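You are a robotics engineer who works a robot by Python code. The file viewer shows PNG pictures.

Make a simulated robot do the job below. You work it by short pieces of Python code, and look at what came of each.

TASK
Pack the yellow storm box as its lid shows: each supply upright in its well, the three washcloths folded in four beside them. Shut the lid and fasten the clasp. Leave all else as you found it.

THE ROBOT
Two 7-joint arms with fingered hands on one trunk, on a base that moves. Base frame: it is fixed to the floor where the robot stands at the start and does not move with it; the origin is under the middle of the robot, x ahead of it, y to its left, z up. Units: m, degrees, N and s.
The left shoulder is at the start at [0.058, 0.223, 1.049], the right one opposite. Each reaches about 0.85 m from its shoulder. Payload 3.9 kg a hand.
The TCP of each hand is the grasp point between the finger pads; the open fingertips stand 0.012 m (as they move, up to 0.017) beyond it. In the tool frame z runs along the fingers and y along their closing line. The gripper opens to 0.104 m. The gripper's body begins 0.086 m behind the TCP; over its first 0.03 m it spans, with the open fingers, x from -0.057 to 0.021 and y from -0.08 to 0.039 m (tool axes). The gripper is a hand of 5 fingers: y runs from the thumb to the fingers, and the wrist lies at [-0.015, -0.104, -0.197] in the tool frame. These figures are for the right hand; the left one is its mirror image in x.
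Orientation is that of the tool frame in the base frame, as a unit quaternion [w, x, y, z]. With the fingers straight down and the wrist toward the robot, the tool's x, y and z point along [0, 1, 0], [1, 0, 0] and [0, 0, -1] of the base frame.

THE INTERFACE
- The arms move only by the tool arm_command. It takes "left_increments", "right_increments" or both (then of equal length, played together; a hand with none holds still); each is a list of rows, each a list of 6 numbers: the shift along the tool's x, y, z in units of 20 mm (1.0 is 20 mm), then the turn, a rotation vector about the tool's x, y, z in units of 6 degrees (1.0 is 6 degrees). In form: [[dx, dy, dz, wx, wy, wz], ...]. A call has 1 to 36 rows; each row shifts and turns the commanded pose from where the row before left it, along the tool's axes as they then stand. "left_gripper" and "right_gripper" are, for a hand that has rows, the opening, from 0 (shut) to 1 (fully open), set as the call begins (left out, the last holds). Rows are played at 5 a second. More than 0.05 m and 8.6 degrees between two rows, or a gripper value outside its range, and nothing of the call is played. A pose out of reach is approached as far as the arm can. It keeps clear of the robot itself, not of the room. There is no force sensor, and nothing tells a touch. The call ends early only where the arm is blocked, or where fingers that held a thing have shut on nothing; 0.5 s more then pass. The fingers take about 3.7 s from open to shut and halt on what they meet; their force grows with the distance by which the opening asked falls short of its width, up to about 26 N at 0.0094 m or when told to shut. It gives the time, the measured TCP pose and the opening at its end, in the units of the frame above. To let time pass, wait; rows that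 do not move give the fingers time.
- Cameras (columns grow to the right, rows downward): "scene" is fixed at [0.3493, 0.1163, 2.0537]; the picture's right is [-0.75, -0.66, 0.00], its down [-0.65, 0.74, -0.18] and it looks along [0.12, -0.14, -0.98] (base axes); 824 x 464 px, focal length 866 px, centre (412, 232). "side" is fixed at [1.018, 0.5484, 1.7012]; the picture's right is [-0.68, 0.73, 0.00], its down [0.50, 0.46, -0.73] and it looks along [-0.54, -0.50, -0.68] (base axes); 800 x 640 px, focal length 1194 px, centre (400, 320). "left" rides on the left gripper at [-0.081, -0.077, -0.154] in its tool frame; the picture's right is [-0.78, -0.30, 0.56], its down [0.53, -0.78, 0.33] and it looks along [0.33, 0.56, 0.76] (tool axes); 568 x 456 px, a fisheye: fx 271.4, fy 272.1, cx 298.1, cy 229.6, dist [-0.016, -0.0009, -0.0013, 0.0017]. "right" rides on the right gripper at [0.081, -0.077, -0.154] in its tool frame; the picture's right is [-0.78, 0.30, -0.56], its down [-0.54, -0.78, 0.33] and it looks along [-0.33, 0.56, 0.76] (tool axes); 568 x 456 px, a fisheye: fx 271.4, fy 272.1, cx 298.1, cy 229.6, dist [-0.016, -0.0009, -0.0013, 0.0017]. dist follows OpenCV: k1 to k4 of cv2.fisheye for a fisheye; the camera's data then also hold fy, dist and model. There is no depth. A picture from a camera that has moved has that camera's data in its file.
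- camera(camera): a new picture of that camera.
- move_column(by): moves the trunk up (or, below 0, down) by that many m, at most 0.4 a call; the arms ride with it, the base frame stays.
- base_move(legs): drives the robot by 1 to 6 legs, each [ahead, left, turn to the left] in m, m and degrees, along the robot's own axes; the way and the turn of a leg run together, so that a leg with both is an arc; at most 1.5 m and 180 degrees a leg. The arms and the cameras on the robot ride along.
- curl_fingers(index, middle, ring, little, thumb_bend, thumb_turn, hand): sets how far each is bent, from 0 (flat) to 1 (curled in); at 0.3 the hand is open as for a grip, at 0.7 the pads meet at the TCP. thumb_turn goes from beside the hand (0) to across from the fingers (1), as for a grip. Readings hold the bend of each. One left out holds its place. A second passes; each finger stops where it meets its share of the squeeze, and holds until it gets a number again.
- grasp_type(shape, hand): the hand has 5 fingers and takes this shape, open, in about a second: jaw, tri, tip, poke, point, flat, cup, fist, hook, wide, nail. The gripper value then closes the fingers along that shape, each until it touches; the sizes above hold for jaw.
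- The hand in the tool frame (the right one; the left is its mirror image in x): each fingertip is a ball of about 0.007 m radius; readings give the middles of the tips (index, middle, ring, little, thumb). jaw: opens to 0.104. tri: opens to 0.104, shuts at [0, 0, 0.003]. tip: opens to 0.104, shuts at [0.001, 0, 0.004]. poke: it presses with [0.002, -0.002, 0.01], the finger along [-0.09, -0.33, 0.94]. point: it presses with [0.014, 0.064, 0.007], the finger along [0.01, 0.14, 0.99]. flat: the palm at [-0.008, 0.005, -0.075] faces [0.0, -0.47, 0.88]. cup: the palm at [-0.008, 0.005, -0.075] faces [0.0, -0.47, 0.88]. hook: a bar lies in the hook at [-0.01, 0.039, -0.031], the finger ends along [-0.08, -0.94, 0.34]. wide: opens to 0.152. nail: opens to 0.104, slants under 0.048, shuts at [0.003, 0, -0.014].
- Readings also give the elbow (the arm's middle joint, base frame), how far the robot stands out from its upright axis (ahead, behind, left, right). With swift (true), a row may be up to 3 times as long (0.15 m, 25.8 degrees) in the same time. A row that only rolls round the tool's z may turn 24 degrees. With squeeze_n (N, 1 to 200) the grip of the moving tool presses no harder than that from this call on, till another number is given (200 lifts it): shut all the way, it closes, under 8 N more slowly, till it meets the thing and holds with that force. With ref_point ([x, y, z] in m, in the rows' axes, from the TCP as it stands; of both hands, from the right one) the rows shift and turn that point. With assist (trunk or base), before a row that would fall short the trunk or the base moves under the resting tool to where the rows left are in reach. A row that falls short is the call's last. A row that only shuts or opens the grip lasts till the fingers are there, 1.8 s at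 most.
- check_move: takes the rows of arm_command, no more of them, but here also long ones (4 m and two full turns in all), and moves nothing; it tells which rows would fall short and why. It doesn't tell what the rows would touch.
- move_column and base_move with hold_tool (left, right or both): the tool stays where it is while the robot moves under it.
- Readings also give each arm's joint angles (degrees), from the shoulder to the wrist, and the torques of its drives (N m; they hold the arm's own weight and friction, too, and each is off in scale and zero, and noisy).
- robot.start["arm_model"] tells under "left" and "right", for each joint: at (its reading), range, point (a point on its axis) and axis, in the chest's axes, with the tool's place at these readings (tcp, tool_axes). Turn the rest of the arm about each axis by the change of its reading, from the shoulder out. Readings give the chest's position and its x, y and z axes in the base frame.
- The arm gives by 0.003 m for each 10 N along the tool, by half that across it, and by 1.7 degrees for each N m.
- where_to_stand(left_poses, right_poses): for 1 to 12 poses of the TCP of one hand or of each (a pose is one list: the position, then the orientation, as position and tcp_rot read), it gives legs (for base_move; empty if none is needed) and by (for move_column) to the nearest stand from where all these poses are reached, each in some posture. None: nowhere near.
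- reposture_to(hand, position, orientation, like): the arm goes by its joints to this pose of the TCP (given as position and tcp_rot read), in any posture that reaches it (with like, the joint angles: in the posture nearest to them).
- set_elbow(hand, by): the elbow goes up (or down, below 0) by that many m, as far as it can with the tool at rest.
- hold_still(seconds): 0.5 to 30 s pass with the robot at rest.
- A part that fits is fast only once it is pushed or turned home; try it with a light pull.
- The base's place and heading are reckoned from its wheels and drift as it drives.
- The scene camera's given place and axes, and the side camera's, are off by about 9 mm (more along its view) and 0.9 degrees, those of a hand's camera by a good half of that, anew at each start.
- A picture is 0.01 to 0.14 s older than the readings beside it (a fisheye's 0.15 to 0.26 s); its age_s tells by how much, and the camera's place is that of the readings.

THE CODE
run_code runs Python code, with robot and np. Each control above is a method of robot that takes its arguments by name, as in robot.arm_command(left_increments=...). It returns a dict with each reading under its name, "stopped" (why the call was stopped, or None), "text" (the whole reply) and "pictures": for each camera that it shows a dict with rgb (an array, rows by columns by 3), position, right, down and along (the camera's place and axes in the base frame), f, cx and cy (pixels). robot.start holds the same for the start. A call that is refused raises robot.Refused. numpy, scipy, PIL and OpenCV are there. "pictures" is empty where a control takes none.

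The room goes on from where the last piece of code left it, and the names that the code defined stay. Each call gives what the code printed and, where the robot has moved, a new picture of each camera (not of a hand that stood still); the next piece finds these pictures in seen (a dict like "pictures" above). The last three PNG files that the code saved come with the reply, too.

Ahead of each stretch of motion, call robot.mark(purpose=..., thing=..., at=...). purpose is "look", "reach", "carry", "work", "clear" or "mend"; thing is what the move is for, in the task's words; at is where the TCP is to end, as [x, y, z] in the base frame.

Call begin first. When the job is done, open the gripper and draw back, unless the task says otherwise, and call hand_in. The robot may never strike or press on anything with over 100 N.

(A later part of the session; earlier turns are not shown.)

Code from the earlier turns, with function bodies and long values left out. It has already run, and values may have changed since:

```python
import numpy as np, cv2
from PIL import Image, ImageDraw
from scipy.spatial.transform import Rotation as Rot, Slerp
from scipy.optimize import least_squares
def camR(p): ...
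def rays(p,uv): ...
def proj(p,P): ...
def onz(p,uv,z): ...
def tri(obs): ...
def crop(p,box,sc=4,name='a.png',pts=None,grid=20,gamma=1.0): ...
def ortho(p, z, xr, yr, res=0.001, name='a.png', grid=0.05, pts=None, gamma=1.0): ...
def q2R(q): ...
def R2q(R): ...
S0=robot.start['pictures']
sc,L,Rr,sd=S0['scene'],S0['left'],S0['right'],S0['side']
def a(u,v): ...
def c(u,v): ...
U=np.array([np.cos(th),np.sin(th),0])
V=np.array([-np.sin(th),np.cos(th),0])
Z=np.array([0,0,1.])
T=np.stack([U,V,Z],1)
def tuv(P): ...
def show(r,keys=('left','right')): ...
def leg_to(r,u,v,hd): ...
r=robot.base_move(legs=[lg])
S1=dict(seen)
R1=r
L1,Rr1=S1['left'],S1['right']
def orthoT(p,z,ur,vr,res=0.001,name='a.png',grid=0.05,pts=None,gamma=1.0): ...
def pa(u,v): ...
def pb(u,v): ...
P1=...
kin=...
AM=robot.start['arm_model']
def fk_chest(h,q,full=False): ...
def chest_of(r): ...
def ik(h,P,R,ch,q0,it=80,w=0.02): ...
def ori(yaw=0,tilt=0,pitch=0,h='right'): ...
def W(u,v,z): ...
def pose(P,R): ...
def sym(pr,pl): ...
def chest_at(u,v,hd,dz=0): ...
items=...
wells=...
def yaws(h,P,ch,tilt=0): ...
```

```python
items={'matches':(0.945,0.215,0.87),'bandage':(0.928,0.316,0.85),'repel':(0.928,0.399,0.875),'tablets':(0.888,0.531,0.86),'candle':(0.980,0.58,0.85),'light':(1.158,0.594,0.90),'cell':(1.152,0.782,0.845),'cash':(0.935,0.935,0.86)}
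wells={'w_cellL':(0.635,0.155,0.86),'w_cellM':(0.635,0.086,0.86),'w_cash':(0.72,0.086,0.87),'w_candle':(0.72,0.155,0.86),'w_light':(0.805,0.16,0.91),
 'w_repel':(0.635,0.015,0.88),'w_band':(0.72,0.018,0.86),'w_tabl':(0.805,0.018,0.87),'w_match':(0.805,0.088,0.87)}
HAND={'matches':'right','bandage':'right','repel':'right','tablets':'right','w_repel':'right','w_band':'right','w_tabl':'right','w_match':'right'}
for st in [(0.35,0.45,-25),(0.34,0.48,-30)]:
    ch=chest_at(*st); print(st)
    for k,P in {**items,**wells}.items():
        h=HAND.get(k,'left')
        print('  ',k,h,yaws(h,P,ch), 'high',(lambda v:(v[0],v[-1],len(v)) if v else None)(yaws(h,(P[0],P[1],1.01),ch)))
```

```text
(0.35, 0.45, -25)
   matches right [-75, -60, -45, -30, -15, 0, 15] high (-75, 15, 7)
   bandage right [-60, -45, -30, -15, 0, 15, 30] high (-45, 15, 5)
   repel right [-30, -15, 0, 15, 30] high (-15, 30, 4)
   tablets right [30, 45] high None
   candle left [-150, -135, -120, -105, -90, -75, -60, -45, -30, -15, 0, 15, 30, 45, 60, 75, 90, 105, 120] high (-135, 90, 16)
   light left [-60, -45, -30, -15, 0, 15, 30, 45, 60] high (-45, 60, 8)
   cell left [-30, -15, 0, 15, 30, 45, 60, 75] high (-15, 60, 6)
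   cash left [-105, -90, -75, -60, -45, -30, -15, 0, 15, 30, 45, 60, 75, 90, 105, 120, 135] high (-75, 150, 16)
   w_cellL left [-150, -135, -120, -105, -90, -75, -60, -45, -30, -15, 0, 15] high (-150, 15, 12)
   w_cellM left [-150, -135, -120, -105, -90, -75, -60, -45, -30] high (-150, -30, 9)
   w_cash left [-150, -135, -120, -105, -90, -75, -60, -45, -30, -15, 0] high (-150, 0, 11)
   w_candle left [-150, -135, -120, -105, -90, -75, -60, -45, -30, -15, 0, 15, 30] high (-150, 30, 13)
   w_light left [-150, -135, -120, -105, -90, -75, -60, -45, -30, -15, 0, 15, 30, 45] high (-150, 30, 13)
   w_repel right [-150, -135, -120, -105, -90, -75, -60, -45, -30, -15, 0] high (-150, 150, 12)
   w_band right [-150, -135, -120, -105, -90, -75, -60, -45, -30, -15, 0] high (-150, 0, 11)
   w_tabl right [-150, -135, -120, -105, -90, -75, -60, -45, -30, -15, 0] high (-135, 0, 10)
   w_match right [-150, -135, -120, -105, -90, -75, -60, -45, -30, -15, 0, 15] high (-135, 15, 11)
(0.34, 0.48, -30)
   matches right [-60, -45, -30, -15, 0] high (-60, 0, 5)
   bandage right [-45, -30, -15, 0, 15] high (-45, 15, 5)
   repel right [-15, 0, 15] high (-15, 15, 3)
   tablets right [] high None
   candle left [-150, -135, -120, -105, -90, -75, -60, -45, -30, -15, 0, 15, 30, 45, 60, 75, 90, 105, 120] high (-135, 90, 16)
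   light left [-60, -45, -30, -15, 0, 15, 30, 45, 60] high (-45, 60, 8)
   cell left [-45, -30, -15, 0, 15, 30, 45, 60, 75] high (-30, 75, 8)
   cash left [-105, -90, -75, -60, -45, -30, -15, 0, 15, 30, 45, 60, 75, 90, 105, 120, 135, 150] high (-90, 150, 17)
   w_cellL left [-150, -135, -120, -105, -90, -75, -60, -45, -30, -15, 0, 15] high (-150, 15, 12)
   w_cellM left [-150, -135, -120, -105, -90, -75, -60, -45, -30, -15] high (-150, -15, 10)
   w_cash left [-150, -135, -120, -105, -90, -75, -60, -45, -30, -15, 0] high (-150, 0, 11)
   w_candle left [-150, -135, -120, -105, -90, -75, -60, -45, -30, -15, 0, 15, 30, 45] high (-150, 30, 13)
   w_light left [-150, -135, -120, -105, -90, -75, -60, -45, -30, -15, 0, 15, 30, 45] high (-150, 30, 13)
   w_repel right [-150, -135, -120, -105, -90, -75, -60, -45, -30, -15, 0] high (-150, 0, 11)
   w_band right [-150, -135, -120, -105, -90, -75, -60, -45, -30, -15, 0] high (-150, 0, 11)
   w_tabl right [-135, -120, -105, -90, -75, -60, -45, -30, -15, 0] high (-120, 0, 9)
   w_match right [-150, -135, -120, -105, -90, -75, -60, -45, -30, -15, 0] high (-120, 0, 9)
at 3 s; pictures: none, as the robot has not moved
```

```python
ba=r'''
from scipy.ndimage import map_coordinates, gaussian_filter
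from scipy.sparse import lil_matrix
PICS={}   # name -> dict(p, cam, stand, tool=(P,R) in table frame)
PAR={}; PRI={}  # parameters and priors (mean, sigma)
OBS=[]
def setp(k,v,sig=None):
    PAR[k]=np.array(v,float)
    if sig is not None: PRI[k]=(np.array(v,float),np.array(sig,float)*np.ones(len(v)))
for c_ in ('left','right'): setp('cam_'+c_,np.zeros(6),[.003]*3+[.006]*3)
for c_ in ('scene','side'): setp('cam_'+c_,np.zeros(6),[.007]*3+[.011]*3)
MOUNT={}
def toolT(r,h): return np.array(r[h+'_position'])@T, T.T@q2R(r[h+'_tcp_rot'])
def addpic(name,p,cam,stand,r=None):
    e=dict(p=p,cam=cam,stand=stand,r=r)
    e['c']=np.array(p['position'])@T; e['R']=T.T@camR(p)
    if cam in ('left','right'):
        e['tool']=toolT(r,cam)
        setp('pic_'+name,np.zeros(6),[.0005]*3+[.0012]*3)
    PICS[name]=e
def standX(s,par=None):
    par=par or PAR; d=par['stand_%d'%s]
    Rz=Rot.from_rotvec([0,0,d[2]]).as_matrix(); o=np.array([0.75,0.3,0])
    return Rz,o-Rz@o+np.array([d[0],d[1],0])
def campose(name,par=None):
    par=par or PAR; e=PICS[name]; d=par['cam_'+e['cam']]
    c=e['c']+e['R']@d[:3]; R=e['R']@Rot.from_rotvec(d[3:]).as_matrix()
    if 'tool' in e:
        n=par['pic_'+name]; c=c+n[:3]; R=Rot.from_rotvec(n[3:]).as_matrix()@R
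        Rz,t=standX(e['stand'],par); c=Rz@c+t; R=Rz@R
    return c,R
def CP(name,par=None,frame='world'):
    e=PICS[name]; q=dict(e['p'])
    if frame=='tool':
        d=(par or PAR)['cam_'+e['cam']]
        c=e['c']+e['R']@d[:3]; R=e['R']@Rot.from_rotvec(d[3:]).as_matrix()
        P,Rt=e['tool']; c=Rt.T@(c-P); R=Rt.T@R
    else: c,R=campose(name,par)
    q['position']=c; q['right'],q['down'],q['along']=R.T
    return q
def camdirs(name,uv):
    q=dict(PICS[name]['p']); q['right'],q['down'],q['along']=np.eye(3)
    return rays(q,uv)
def addobs(kind,pic,uv,keys,sig=1.0,**kw):
    OBS.append(dict(kind=kind,pic=pic,d=camdirs(pic,uv),uv=np.atleast_2d(uv),keys=keys,sig=sig,**kw))
def perp(d,w):
    w=w/np.linalg.norm(w); a=np.cross(d,[0.3,0.2,0.93]); a/=np.linalg.norm(a); b=np.cross(d,a)
    return np.array([w@a,w@b])
def circ_res(c,D,C,rad):
    t=(C[2]-c[2])/D[:,2]; X=c+D*t[:,None]-C; n=np.hypot(X[:,0],X[:,1]); e=n-rad
    tang=np.stack([-X[:,1],X[:,0],0*n],1)/n[:,None]; N=np.cross(D,tang); N/=np.linalg.norm(N,axis=1)[:,None]
    return e*np.abs(N[:,0]*X[:,0]+N[:,1]*X[:,1])/n/t
def side_res(c,D,C,rad):
    h=np.hypot(D[:,0],D[:,1]); w=C[:2]-c[:2]
    dist=np.abs(D[:,0]*w[1]-D[:,1]*w[0])/h; t=(D[:,:2]@w)/h**2
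    return (dist-rad)/t
def obs_res(o,par):
    e=PICS[o['pic']]; f=e['p']['f']; k=o['kind']
    if k=='tool':   # known point of the own tool seen by the hand camera
        q=CP(o['pic'],par,'tool'); D=camR(q)@o['d'][0]
        return f*perp(D,o['X']-q['position'])/o['sig']
    c,R=campose(o['pic'],par); D=o['d']@R.T
    if k=='pt': return f*perp(D[0],par[o['keys'][0]][:3]-c)/o['sig']
    if k=='rob':
        Rz,t=standX(o['stand'],par); return f*perp(D[0],Rz@o['X']+t-c)/o['sig']
    if k=='well':
        w=par[o['keys'][0]]; return f*circ_res(c,D,np.array([w[0],w[1],par['zf'][0]]),w[2])/o['sig']
    w=par[o['keys'][0]]; zt=par['zt'][0]   # item: u,v,height,r,r_top
    if k=='bot': return f*circ_res(c,D,np.array([w[0],w[1],zt+0.0005]),w[3])/o['sig']
    if k=='top': return f*circ_res(c,D,np.array([w[0],w[1],zt+w[2]]),w[4] if o.get('rt') else w[3])/o['sig']
    if k=='side': return f*side_res(c,D,w,w[3])/o['sig']
def obs_keys(o):
    e=PICS[o['pic']]; ks=['cam_'+e['cam']]+list(o['keys'])
    if o['kind']=='tool': return ks
    if 'tool' in e: ks+=['pic_'+o['pic'],'stand_%d'%e['stand']]
    if o['kind']=='rob': ks.append('stand_%d'%o['stand'])
    if o['kind']=='well': ks.append('zf')
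    if o['kind'] in('bot','top'): ks.append('zt')
    return list(dict.fromkeys(ks))
COV={}
def solve(it=6,free=None,verbose=True):
    ks=list(PAR) if free is None else free
    off={}; n=0
    for k in ks: off[k]=n; n+=len(PAR[k])
    for _ in range(it):
        H=np.eye(n)*1e-2; g=np.zeros(n); tot=0; cnt=0
        for k in ks:
            if k in PRI:
                m,s_=PRI[k]; i=np.arange(off[k],off[k]+len(m)); H[i,i]+=1/s_**2; g[i]+=(PAR[k]-m)/s_**2
        for o in OBS:
            oks=[k for k in obs_keys(o) if k in off]
            if not oks: continue
            r0=obs_res(o,PAR); J=[]; idx=[]
            for k in oks:
                for j in range(len(PAR[k])):
                    PAR[k][j]+=1e-6; J.append((obs_res(o,PAR)-r0)/1e-6); PAR[k][j]-=1e-6; idx.append(off[k]+j)
            J=np.array(J).T; w=1/(1+(r0*o['sig']/o.get('rob',1.0 if o['kind'] in('well','top','bot','side') else 2.0))**2)
            H[np.ix_(idx,idx)]+=J.T@(J*w[:,None]); g[idx]+=J.T@(w*r0); tot+=np.sum(w*(r0*o['sig'])**2); cnt+=w.sum()
        d=-np.linalg.solve(H,g)
        for k in ks: PAR[k]+=d[off[k]:off[k]+len(PAR[k])]
        if np.abs(d).max()<2e-5: break
    C=np.sqrt(np.diag(np.linalg.inv(H)))
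    for k in ks: COV[k]=C[off[k]:off[k]+len(PAR[k])]
    if verbose: print('rms px',np.sqrt(tot/max(cnt,1)),'n',cnt)
def edges(p,uv,nrm,rng=2.5,thr=8,pol=None,blur=0.5):
    if '_f' not in p: p['_f']=np.stack([gaussian_filter(p['rgb'][...,i].astype(float),blur) for i in range(3)])
    s_=np.arange(-rng-.5,rng+.51,0.25); pts=uv[:,None,:]+s_[None,:,None]*nrm[:,None,:]
    I=np.stack([map_coordinates(p['_f'][i],[pts[...,1]-PIXO,pts[...,0]-PIXO],order=1,mode='nearest') for i in range(3)],-1)
    G=I[:,4:]-I[:,:-4]; g=np.linalg.norm(G,axis=2) if pol is None else G@np.array(pol,float)
    sm=s_[2:-2]; j=g.argmax(1); ok=(j>0)&(j<len(sm)-1)&(g.max(1)>thr)
    wgt=np.maximum(g-0.6*g.max(1)[:,None],0)*(np.abs(sm[None]-sm[j][:,None])<1.6)
    d=(wgt*sm).sum(1)/np.maximum(wgt.sum(1),1e-9)
    H_,W_=p['rgb'].shape[:2]; ok&=(uv[:,0]>3)&(uv[:,0]<W_-4)&(uv[:,1]>3)&(uv[:,1]<H_-4)
    if p.get('model')=='fisheye': ok&=np.hypot(uv[:,0]-p['cx'],uv[:,1]-p['cy'])<292
    return uv+d[:,None]*nrm,ok
PIXO=0.0
def curve(q,P,Pout):
    uv=proj(q,P); t=np.gradient(uv,axis=0); n=np.stack([t[:,1],-t[:,0]],1); n/=np.linalg.norm(n,axis=1)[:,None]
    s_=np.sign(((proj(q,Pout)-uv)*n).sum(1)); return uv,n*s_[:,None]
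def ring(C,rad,a): return np.array(C)+rad*np.stack([np.cos(a),np.sin(a),0*a],1)
def dropobs(pic,key): OBS[:]=[o for o in OBS if not(o['pic']==pic and key in o['keys'])]
def obs_well(pic,key,rng=2.5,mask=None,n=28,sig=1.2):
    dropobs(pic,key); q=CP(pic); w=PAR[key]; C=[w[0],w[1],PAR['zf'][0]]; a=np.linspace(0,2*np.pi,n,endpoint=False)
    P=ring(C,w[2],a); uv,nr=curve(q,P,ring(C,w[2]*1.1,a)); e,ok=edges(PICS[pic]['p'],uv,nr,rng,thr=5)
    if mask is not None: ok&=mask(uv,P)
    if ok.sum()>4: addobs('well',pic,e[ok],[key],sig)
    return e[ok]
def obs_item(pic,key,rng=2.5,mask=None,side=(0.1,0.9),rt=False,parts=('top','bot','side'),sig=1.0,fulltop=False):
    dropobs(pic,key); q=CP(pic); w=PAR[key]; zt=PAR['zt'][0]; c=q['position']; p=PICS[pic]['p']
    b=np.arctan2(c[1]-w[1],c[0]-w[0]); al=np.arccos(w[3]/np.hypot(*(c[:2]-w[:2]))); out=[]
    for k in parts:
        if k=='side':
            E=[]
            for s_ in (1,-1):
                zz=zt+w[2]*np.linspace(*side,8); dr=np.array([np.cos(b+s_*al),np.sin(b+s_*al),0])
                P=np.stack([w[0]+0*zz,w[1]+0*zz,zz],1)+w[3]*dr; uv,nr=curve(q,P,P+0.002*dr); e,ok=edges(p,uv,nr,rng)
                if mask is not None: ok&=mask(uv,P)
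                E.append(e[ok])
            e=np.vstack(E)
        else:
            rad=w[4] if (rt and k=='top') else w[3]
            a=b+(np.linspace(-al*.9,al*.9,12) if k=='bot' else (np.linspace(0,2*np.pi,22,endpoint=False) if fulltop else np.linspace(al*1.05,2*np.pi-al*1.05,14)))
            C=[w[0],w[1],zt+(w[2] if k=='top' else 0)]; P=ring(C,rad,a); uv,nr=curve(q,P,ring(C,rad*1.1,a)); e,ok=edges(p,uv,nr,rng)
            if mask is not None: ok&=mask(uv,P)
            e=e[ok]
        if len(e)>2: addobs(k,pic,e,[key],sig,rt=rt); out.append(e)
    return np.vstack(out) if out else np.zeros((0,2))
def viewobs(pic,box,sc=4,name='a.png',gamma=1.0,extra=None):
    pts=[o['uv'] for o in OBS if o['pic']==pic]+([extra] if extra is not None else [])
    return crop(PICS[pic]['p'],box,sc,name,np.vstack(pts)-PIXO if pts else None,gamma=gamma)
'''
open('ba.py','w').write(ba); exec(ba)
setp('stand_0',[0,0,0],[.006,.006,.006]); setp('stand_1',[0,0,0],[1e-6]*3)
setp('zt',[0.80],[0.02]); setp('zf',[0.84],[0.02])
R0=robot.start
for nm,S,rr,st in (('0',S0,R0,0),('1',S1,R1,1)):
    addpic('L'+nm,S['left'],'left',st,rr); addpic('R'+nm,S['right'],'right',st,rr)
    addpic('sc'+nm,S['scene'],'scene',st,rr); addpic('sd'+nm,S['side'],'side',st,rr)
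# tips as predicted
def tipsuv(pic,h,r):
    e=PICS[pic]; P,Rt=toolT(r,h); return proj(CP(pic),P+np.array(r[h+'_fingertips'])@Rt.T)
def ballring(pic,h,r,rad=0.007):
    q=CP(pic); P,Rt=toolT(r,h); out=[]
    for X in P+np.array(r[h+'_fingertips'])@Rt.T:
        d=X-q['position']; d/=np.linalg.norm(d); a_=np.cross(d,[0,0,1.]); a_/=np.linalg.norm(a_); b_=np.cross(d,a_)
        t=np.linspace(0,2*np.pi,16,endpoint=False); out.append(proj(q,X+rad*(np.cos(t)[:,None]*a_+np.sin(t)[:,None]*b_))); out.append(proj(q,X))
    return np.vstack(out)
i1=crop(S0['right'],(240,170,390,390),5,None,ballring('R0','right',R0),gamma=0.6)
i2=crop(S0['left'],(200,170,350,390),5,None,ballring('L0','left',R0),gamma=0.6)
def hcat(ims,name):
    I=Image.new('RGB',(sum(i.width for i in ims),max(i.height for i in ims))); x=0
    for i in ims: I.paste(i,(x,0)); x+=i.width
    I.save(name)
hcat([i1,i2],'a.png')
i1=crop(sd,(70,0,290,240),4,None,ballring('sd0','right',R0),gamma=0.6)
i2=crop(sd,(540,300,760,550),4,None,ballring('sd0','left',R0),gamma=0.6)
hcat([i1,i2],'b.png')
crop(S1['right'],(200,90,568,456),3.5,'c.png',gamma=0.7)
```

```text
at 3 s; pictures: a.png, b.png, c.png
```

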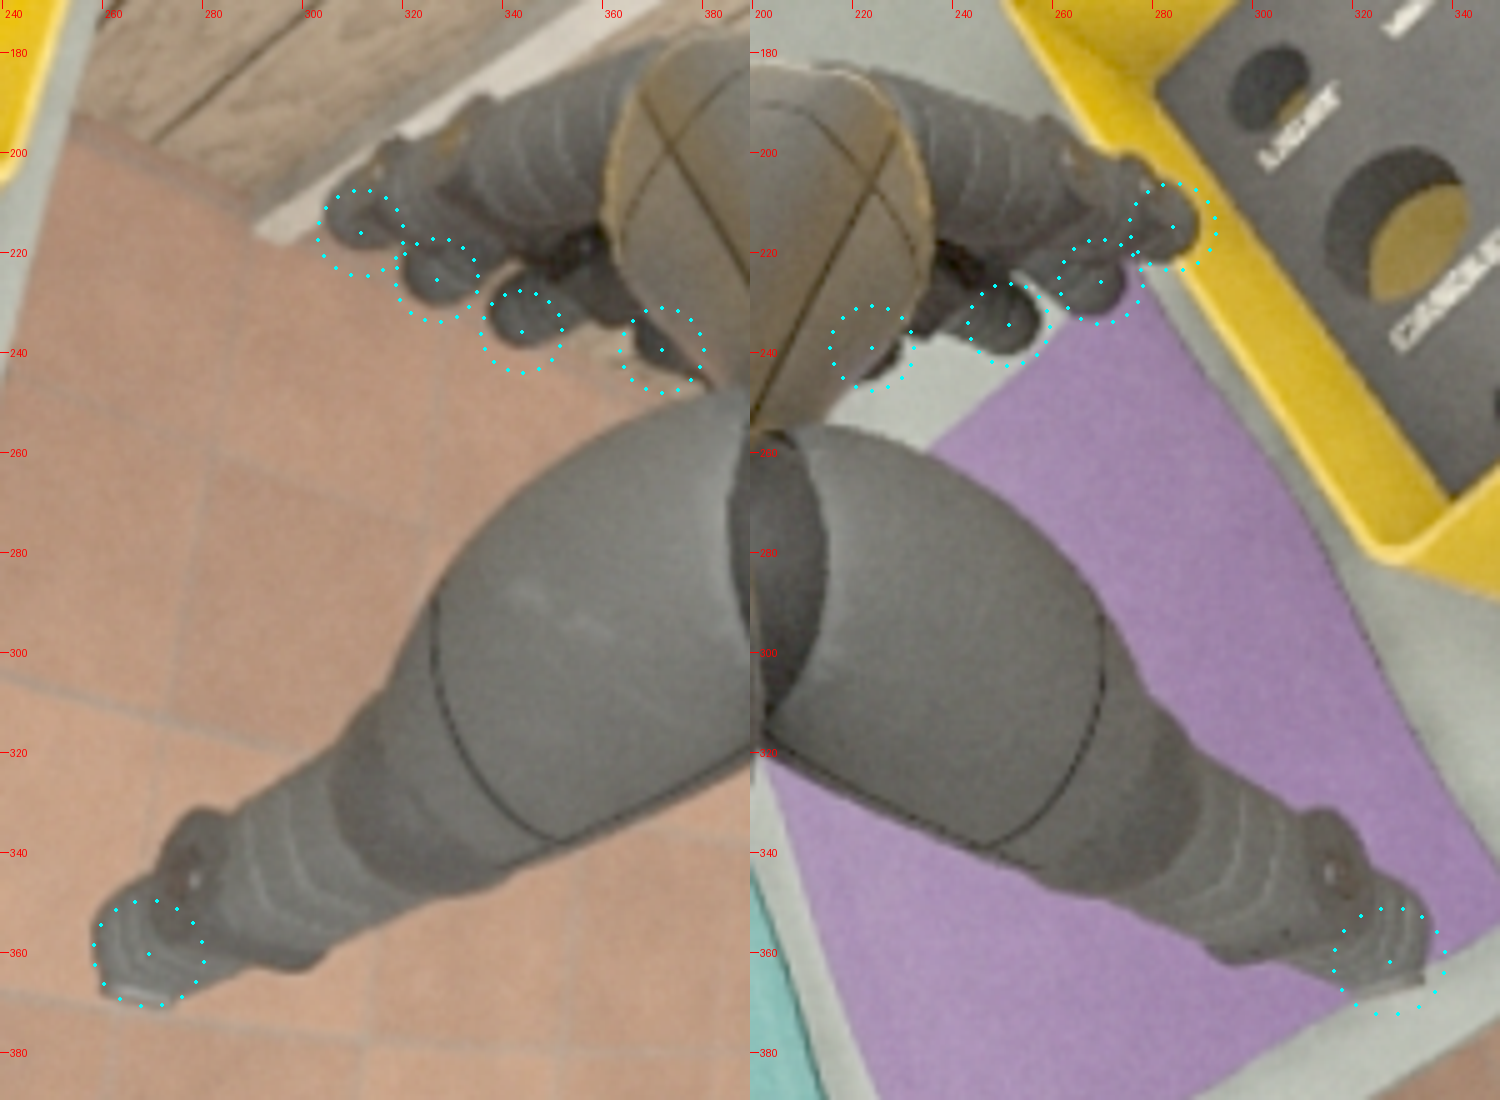

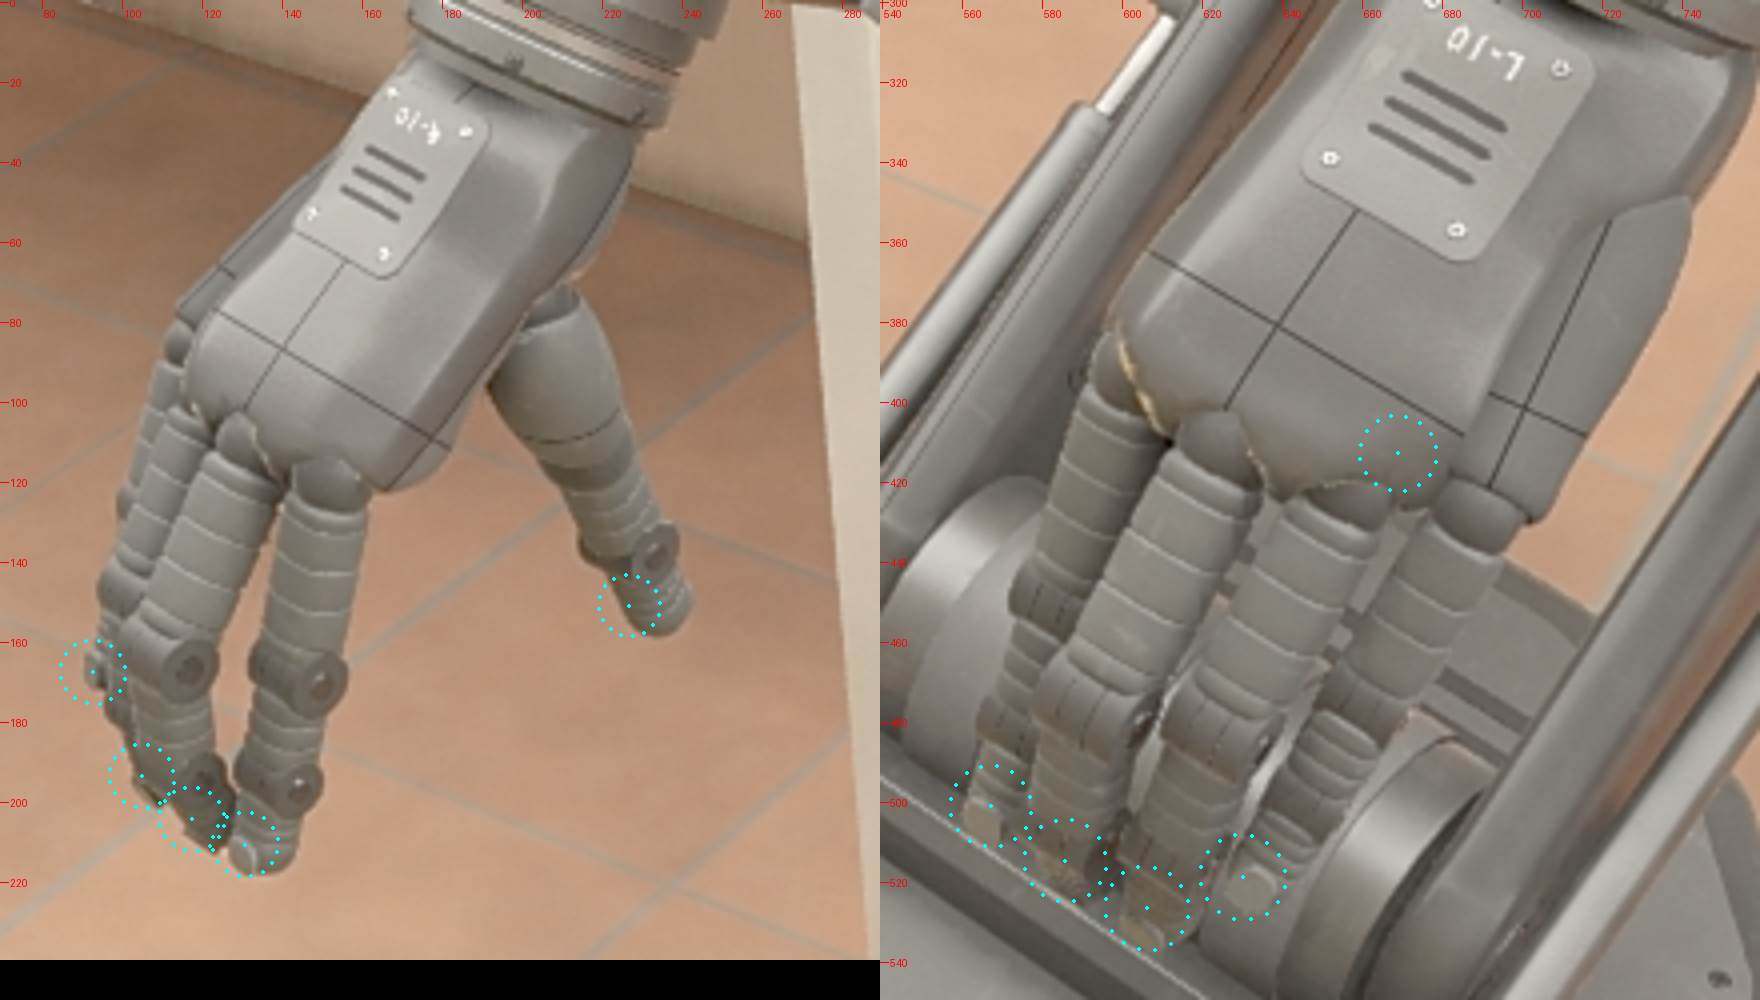

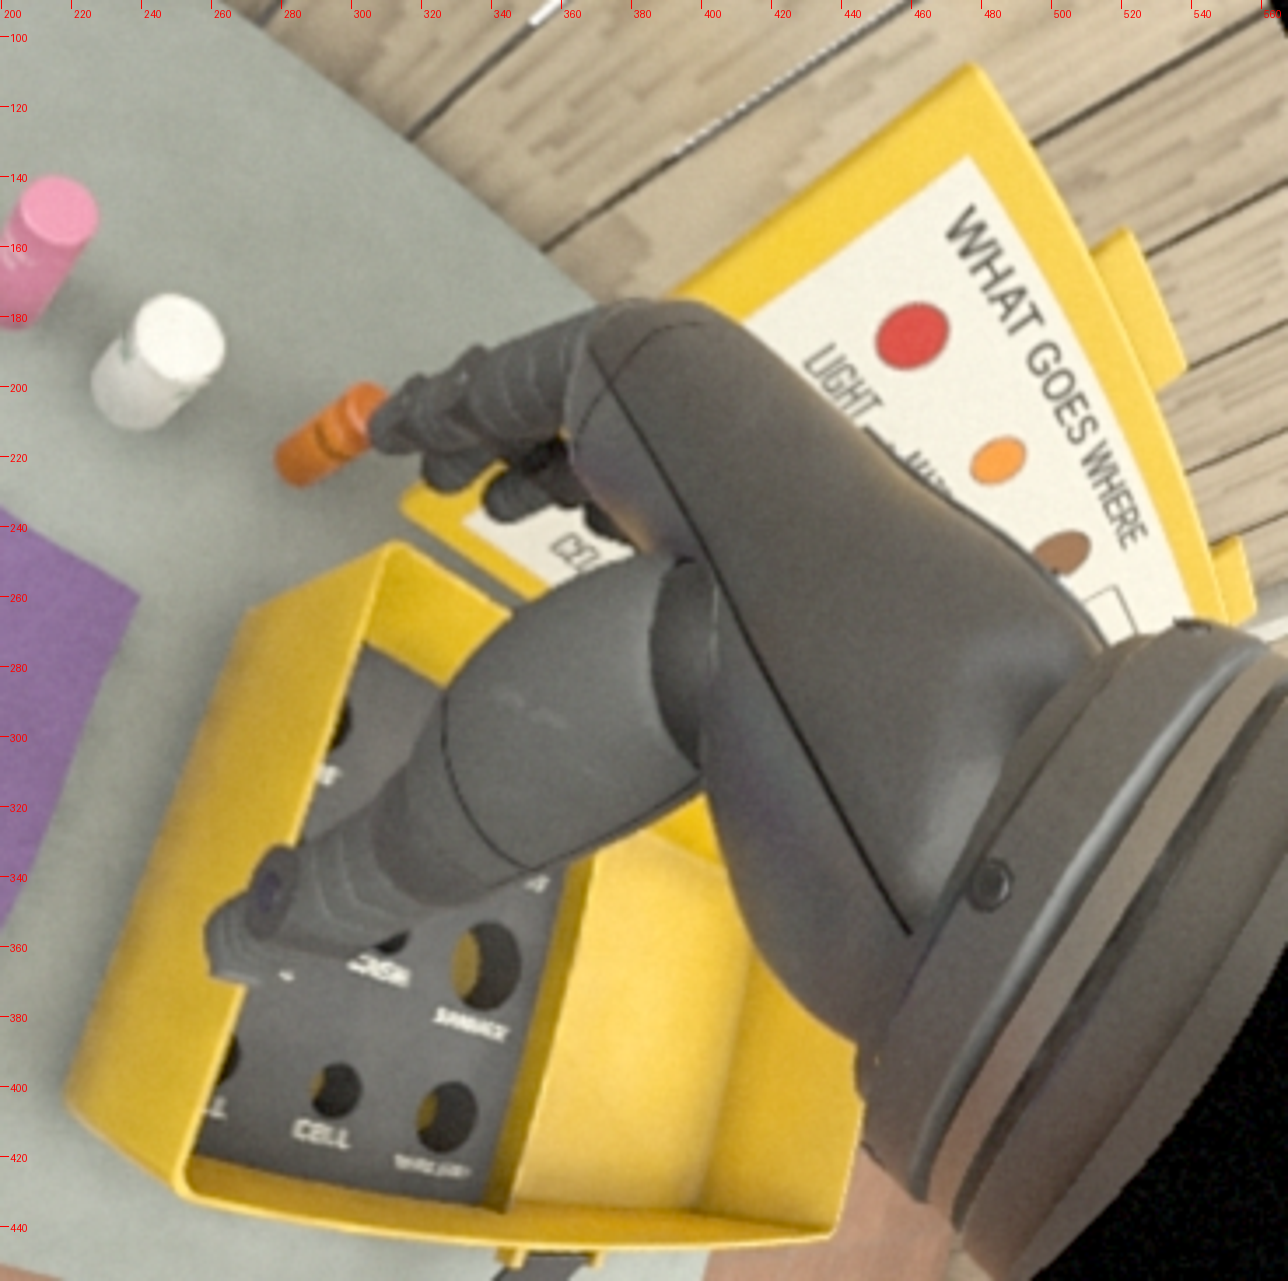

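```python
def pc(u,v): return (200+u/3.5-.5,90+v/3.5-.5)
def addpt(key,obs,sig=0.8):
    if key not in PAR:
        setp(key,tri([(CP(n),uv) for n,uv in obs])[0])
    for n,uv in obs: addobs('pt',n,uv,[key],sig)
addpt('red',[('R1',pc(912,336)),('L0',a(457,162))],0.5)
addpt('orange',[('R1',pc(998,460)),('L0',a(546,69))],0.5)
addpt('lidTL',[('R1',pc(975,63)),('L0',a(310,185))],1.2)
addpt('papTL',[('R1',pc(968,155)),('L0',a(350,177))])
addpt('papBL',[('R1',pc(462,520)),('L0',a(617,381)),('sc0',c(47,561))])
for k,l_,s_ in (('dblue',(622,132),(45,325)),('dwhite',(705,57),(116,218)),('dpink',(772,123),(177,258)),('dgM',(690,200),(107,365)),('dgL',(610,281),(39,471))):
    addpt(k,[('L0',a(*l_)),('sc0',c(*s_))],0.5)
addpt('foamBL',[('R1',pc(365,642)),('L0',a(703,468)),('sc0',c(118,607))],1.0)
addpt('purFR',[('R1',pc(140,597)),('sc0',c(120,700)),('L1',pa(1524,433))])
addpt('tabFR',[('sc0',c(908,233)),('R0',a(573,738))])
addpt('purNR',[('L0',a(888,878)),('R1',(167,427))])
addpt('purNL',[('L0',a(594,1053)),('L1',(553,347))])
addpt('tealNR',[('L0',a(574,1064)),('L1',(535.5,363))])
addpt('tealNL',[('L0',a(434,1121)),('L1',(350,446))],1.2)
addpt('tealFR',[('L1',pa(989,853)),('R1',pb(287,698))])
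addpt('purFL',[('L1',pa(1054,797)),('R1',pb(345,733))])
addpt('tabBL',[('L1',pa(37,738)),('R1',pb(432,17))],1.5)
addpt('rimFR',[('sc0',c(772,176)),('R0',a(602,514)),('sd0',(135,375)),('R1',pc(835,1236))],2)
addpt('rimBR',[('sc0',c(442,2)),('R0',a(694,234)),('L0',a(1055,30))],2)
addpt('rimBL',[('sc0',c(62,600)),('L0',a(628,420)),('R1',pc(393,541))],2)
addpt('rimFL',[('L0',a(820,706)),('sd0',(609,602)),('R1',pc(176,1192))],2)
TIPS=np.array([[0.006,0.059,0.003],[-0.011,0.059,0.004],[-0.028,0.06,0],[0,-0.06,0.002]])
for uv,X in zip([(311.5,212.5),(327.5,223.5),(344,232.5),(268.5,359.5)],TIPS): addobs('tool','R0',uv,[],1.5,X=X)
for uv,X in zip([(282,214.5),(267.5,225.3),(251,234),(325,357)],TIPS*[-1,1,1]): addobs('tool','L0',uv,[],1.5,X=X)
for h,uv,i in (('right',(134,210),0),('right',(233,150.5),3),('left',(567,502),0),('left',(609,527),2)):
    P,Rt=toolT(R0,h); addobs('rob','sd0',uv,[],2.0,X=P+Rt@(TIPS[i]*([1,1,1] if h=='right' else [-1,1,1])),stand=0)
# well centres first as points
WN=['light','matches','tablets','candle','cash','bandage','cellL','cellM','repel']
WS=dict(zip(WN,[(0.809,0.1555,36.5),(0.810,0.0845,33),(0.811,0.013,44),(0.7245,0.151,54.5),(0.7255,0.081,25),(0.7265,0.0135,50),(0.640,0.150,29),(0.641,0.0815,28.5),(0.642,0.0105,40.5)]))
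scuv={k:proj(sc,W(v[0],v[1],0.84))[0] for k,v in WS.items()}
n0=len(OBS)
addpt('t1',[('sc0',scuv['candle']),('L0',a(824,536)),('R0',a(128,203))],1)
addpt('t2',[('sc0',scuv['bandage']),('L0',a(967,395)),('R0',a(252,254)),('R1',pc(486,966))],1)
addpt('t3',[('sc0',scuv['tablets']),('L0',a(894,336)),('R0',a(315,190))],1)
addpt('t4',[('sc0',scuv['repel']),('sd0',(378,608)),('R1',pc(447,1116))],1)
addpt('t5',[('sc0',scuv['cellM']),('R1',pc(336,1090))],1)
solve()
for k in PAR:
    if not k.startswith('pic'): print(k,PAR[k],COV[k])
```

```text
rms px 0.4923218139456835 n 156.5158895996139
cam_left [ 0.0019  0.0001 -0.0052 -0.0035  0.0003  0.007 ] [0.001  0.0012 0.0014 0.0042 0.0036 0.0031]
cam_right [ 0.0003  0.0013 -0.0008 -0.001  -0.0011  0.0011] [0.001  0.0011 0.0013 0.0043 0.0039 0.0027]
cam_scene [-0.0018  0.0061 -0.0041 -0.0054  0.0022 -0.0047] [0.0058 0.0058 0.0045 0.0047 0.0047 0.005 ]
cam_side [ 0.0022 -0.0017 -0.0051 -0.0038 -0.0075 -0.0014] [0.0053 0.0053 0.0039 0.0053 0.0054 0.0049]
stand_0 [0.0024 0.0009 0.0024] [0.0018 0.0022 0.0039]
stand_1 [-0. -0. -0.] [0. 0. 0.]
zt [0.8] [0.02]
zf [0.84] [0.02]
red [0.9005 0.1436 1.1287] [0.0028 0.0022 0.0016]
orange [0.9026 0.0632 1.1283] [0.0028 0.0027 0.0016]
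lidTL [0.92   0.2114 1.1998] [0.0048 0.0024 0.0018]
papTL [0.9094 0.191  1.1809] [0.0037 0.0022 0.0016]
papBL [0.8605 0.1905 0.9456] [0.0023 0.0019 0.0025]
dblue [0.8883 0.0612 1.063 ] [0.0024 0.0024 0.0019]
dwhite [ 0.8892 -0.0144  1.0632] [0.0025 0.0026 0.002 ]
dpink [ 0.8753 -0.0165  0.9984] [0.0025 0.0026 0.0023]
dgM [0.8747 0.0632 0.9974] [0.0024 0.0023 0.0022]
dgL [0.8725 0.1401 0.9983] [0.0024 0.0021 0.0022]
foamBL [0.8126 0.1949 0.9048] [0.0028 0.0022 0.0046]
purFR [0.8212 0.2639 0.8038] [0.0022 0.002  0.004 ]
tabFR [ 0.5087 -0.3312  0.7788] [0.0057 0.0086 0.0278]
purNR [0.5187 0.2641 0.8032] [0.0019 0.0019 0.0038]
purNL [0.5167 0.569  0.8018] [0.0019 0.0021 0.0033]
tealNR [0.5135 0.6014 0.8015] [0.002  0.0021 0.0034]
tealNL [0.5106 0.904  0.7989] [0.0031 0.005  0.0071]
tealFR [0.8167 0.5978 0.806 ] [0.0023 0.0017 0.0041]
purFL [0.8188 0.5656 0.8084] [0.0023 0.0017 0.004 ]
tabBL [1.2329 0.977  0.8122] [0.0179 0.0125 0.0124]
rimFR [ 0.5912 -0.2713  0.9241] [0.0031 0.0035 0.0031]
rimBR [ 0.8552 -0.2689  0.9231] [0.0054 0.0043 0.0058]
rimBL [0.8464 0.2076 0.9254] [0.0039 0.0027 0.005 ]
rimFL [0.5826 0.2016 0.9254] [0.0021 0.0023 0.0028]
t1 [0.717  0.1627 0.8378] [0.0027 0.0023 0.0043]
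t2 [0.719  0.0261 0.8377] [0.0022 0.0026 0.0028]
t3 [0.8035 0.0252 0.8384] [0.003  0.0026 0.004 ]
t4 [0.6342 0.0227 0.839 ] [0.002  0.0025 0.0027]
t5 [0.6336 0.0932 0.8375] [0.002  0.0025 0.0039]
at 3 s; pictures: none, as the robot has not moved
```

```python
dropobs('R1','foamBL')
PAR['zf'][:]=0.838; PAR['zt'][:]=0.802
for k in WN:
    P=onz(CP('sc0'),scuv[k],0.838); setp('w_'+k,[P[0],P[1],WS[k][2]/2000])
OBS[:]=[o for o in OBS if not(o['keys'] and o['keys'][0] in('t1','t2','t3','t4','t5'))]
for k in ('t1','t2','t3','t4','t5'): PAR.pop(k)
WV={'sc0':WN,'L0':['light','matches','tablets','candle','cash','bandage'],'R0':['light','matches','tablets','cash','bandage'],'R1':['bandage','repel','cellM'],'sd0':['repel']}
IT={'bandage':(0.927,0.315,0.056,0.023,0.023),'repel':(0.927,0.398,0.08,0.0185,0.0185),'tablets':(0.886,0.53,0.071,0.02,0.0145),'candle':(0.979,0.578,0.057,0.025,0.025),
'light':(1.156,0.592,0.108,0.016,0.021),'cell':(1.15,0.78,0.05,0.013,0.013),'matches':(0.943,0.222,0.075,0.0145,0.0145),'cash':(0.93,0.93,0.065,0.0105,0.0105)}
for k,v in IT.items(): setp('i_'+k,v,[.03,.03,.015,.003,.003])
for rep in range(3):
    for pic,ks in WV.items():
        for k in ks: obs_well(pic,'w_'+k,rng=3 if rep==0 else 2)
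    for pic in ('L1','R1'):
        for k in ('bandage','repel','candle','cell'): obs_item(pic,'i_'+k,rng=3 if rep<2 else 2,fulltop=False)
        obs_item(pic,'i_tablets',rng=3 if rep<2 else 2,side=(0.1,0.65),rt=True)
        obs_item(pic,'i_light',rng=3 if rep<2 else 2,side=(0.1,0.6),rt=True)
    obs_item('R1','i_matches',rng=4 if rep<2 else 2,mask=lambda uv,P:(uv[:,0]<304)|(uv[:,1]<202))
    obs_item('L1','i_matches',rng=4 if rep<2 else 2,side=(0.05,0.4),parts=('bot','side'))
    obs_item('L1','i_cash',rng=5 if rep<2 else 2,side=(0.05,0.35),parts=('bot','side'))
    solve(4)
for k in PAR:
    if k[:2] in('w_','i_','zt','zf','ca','st'): print(k,PAR[k],COV[k])
viewobs('L1',(240,10,560,260),5,'a.png'); viewobs('R1',(110,10,370,240),5,'b.png'); viewobs('sc0',(60,170,300,390),5,'c.png',gamma=0.6)
```

```text
rms px 0.38555843394269257 n 1156.7392775004664
rms px 0.3427052806622704 n 1193.7035362804475
rms px 0.3074162617860931 n 1212.413795872719
cam_left [ 0.0012 -0.0011 -0.0063 -0.0078  0.0036  0.0061] [0.0008 0.001  0.0011 0.0032 0.0023 0.0023]
cam_right [-0.0001  0.0018 -0.0002  0.0003  0.0007  0.0008] [0.0008 0.0008 0.0011 0.0029 0.0028 0.002 ]
cam_scene [-0.0057  0.009  -0.0038 -0.0032  0.0051 -0.0037] [0.0053 0.0052 0.0038 0.0041 0.0043 0.0038]
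cam_side [ 0.0022 -0.0019 -0.0059 -0.0051 -0.0074 -0.0008] [0.0052 0.0052 0.0035 0.0049 0.0051 0.0044]
stand_0 [0.0036 0.0013 0.0017] [0.0016 0.0017 0.0031]
stand_1 [-0. -0. -0.] [0. 0. 0.]
zt [0.8021] [0.0024]
zf [0.8392] [0.0015]
w_light [0.8012 0.168  0.0185] [0.0015 0.0015 0.0003]
w_matches [0.8023 0.0968 0.0166] [0.0016 0.0017 0.0003]
w_tablets [0.8037 0.0255 0.0224] [0.0017 0.0018 0.0003]
w_candle [0.7169 0.1634 0.0275] [0.0014 0.0015 0.0003]
w_cash [0.7177 0.0933 0.0127] [0.0015 0.0016 0.0003]
w_bandage [0.7192 0.026  0.0248] [0.0016 0.0017 0.0002]
w_cellL [0.6323 0.1621 0.0144] [0.0014 0.0016 0.0004]
w_cellM [0.6334 0.0935 0.0145] [0.0014 0.0016 0.0003]
w_repel [0.6347 0.0224 0.0203] [0.0015 0.0018 0.0002]
i_bandage [0.9198 0.3154 0.0597 0.0231 0.023 ] [0.0019 0.0012 0.0012 0.0004 0.003 ]
i_repel [0.9231 0.3968 0.0818 0.0187 0.0185] [0.0018 0.001  0.0011 0.0003 0.003 ]
i_tablets [0.8823 0.5283 0.0728 0.0207 0.0158] [0.0016 0.0008 0.0015 0.0003 0.0007]
i_candle [0.9747 0.5766 0.0578 0.0245 0.025 ] [0.0021 0.001  0.0012 0.0004 0.003 ]
i_light [1.1552 0.5911 0.1086 0.0159 0.022 ] [0.0031 0.0013 0.0014 0.0004 0.0011]
i_cell [1.1505 0.781  0.0471 0.0128 0.013 ] [0.0033 0.0019 0.0012 0.0005 0.003 ]
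i_matches [0.9409 0.2153 0.0755 0.0145 0.0145] [0.0022 0.0017 0.0019 0.0004 0.003 ]
i_cash [0.9365 0.9312 0.065  0.0139 0.0105] [0.0024 0.0026 0.015  0.0005 0.003 ]
at 3 s; pictures: a.png, b.png, c.png
```

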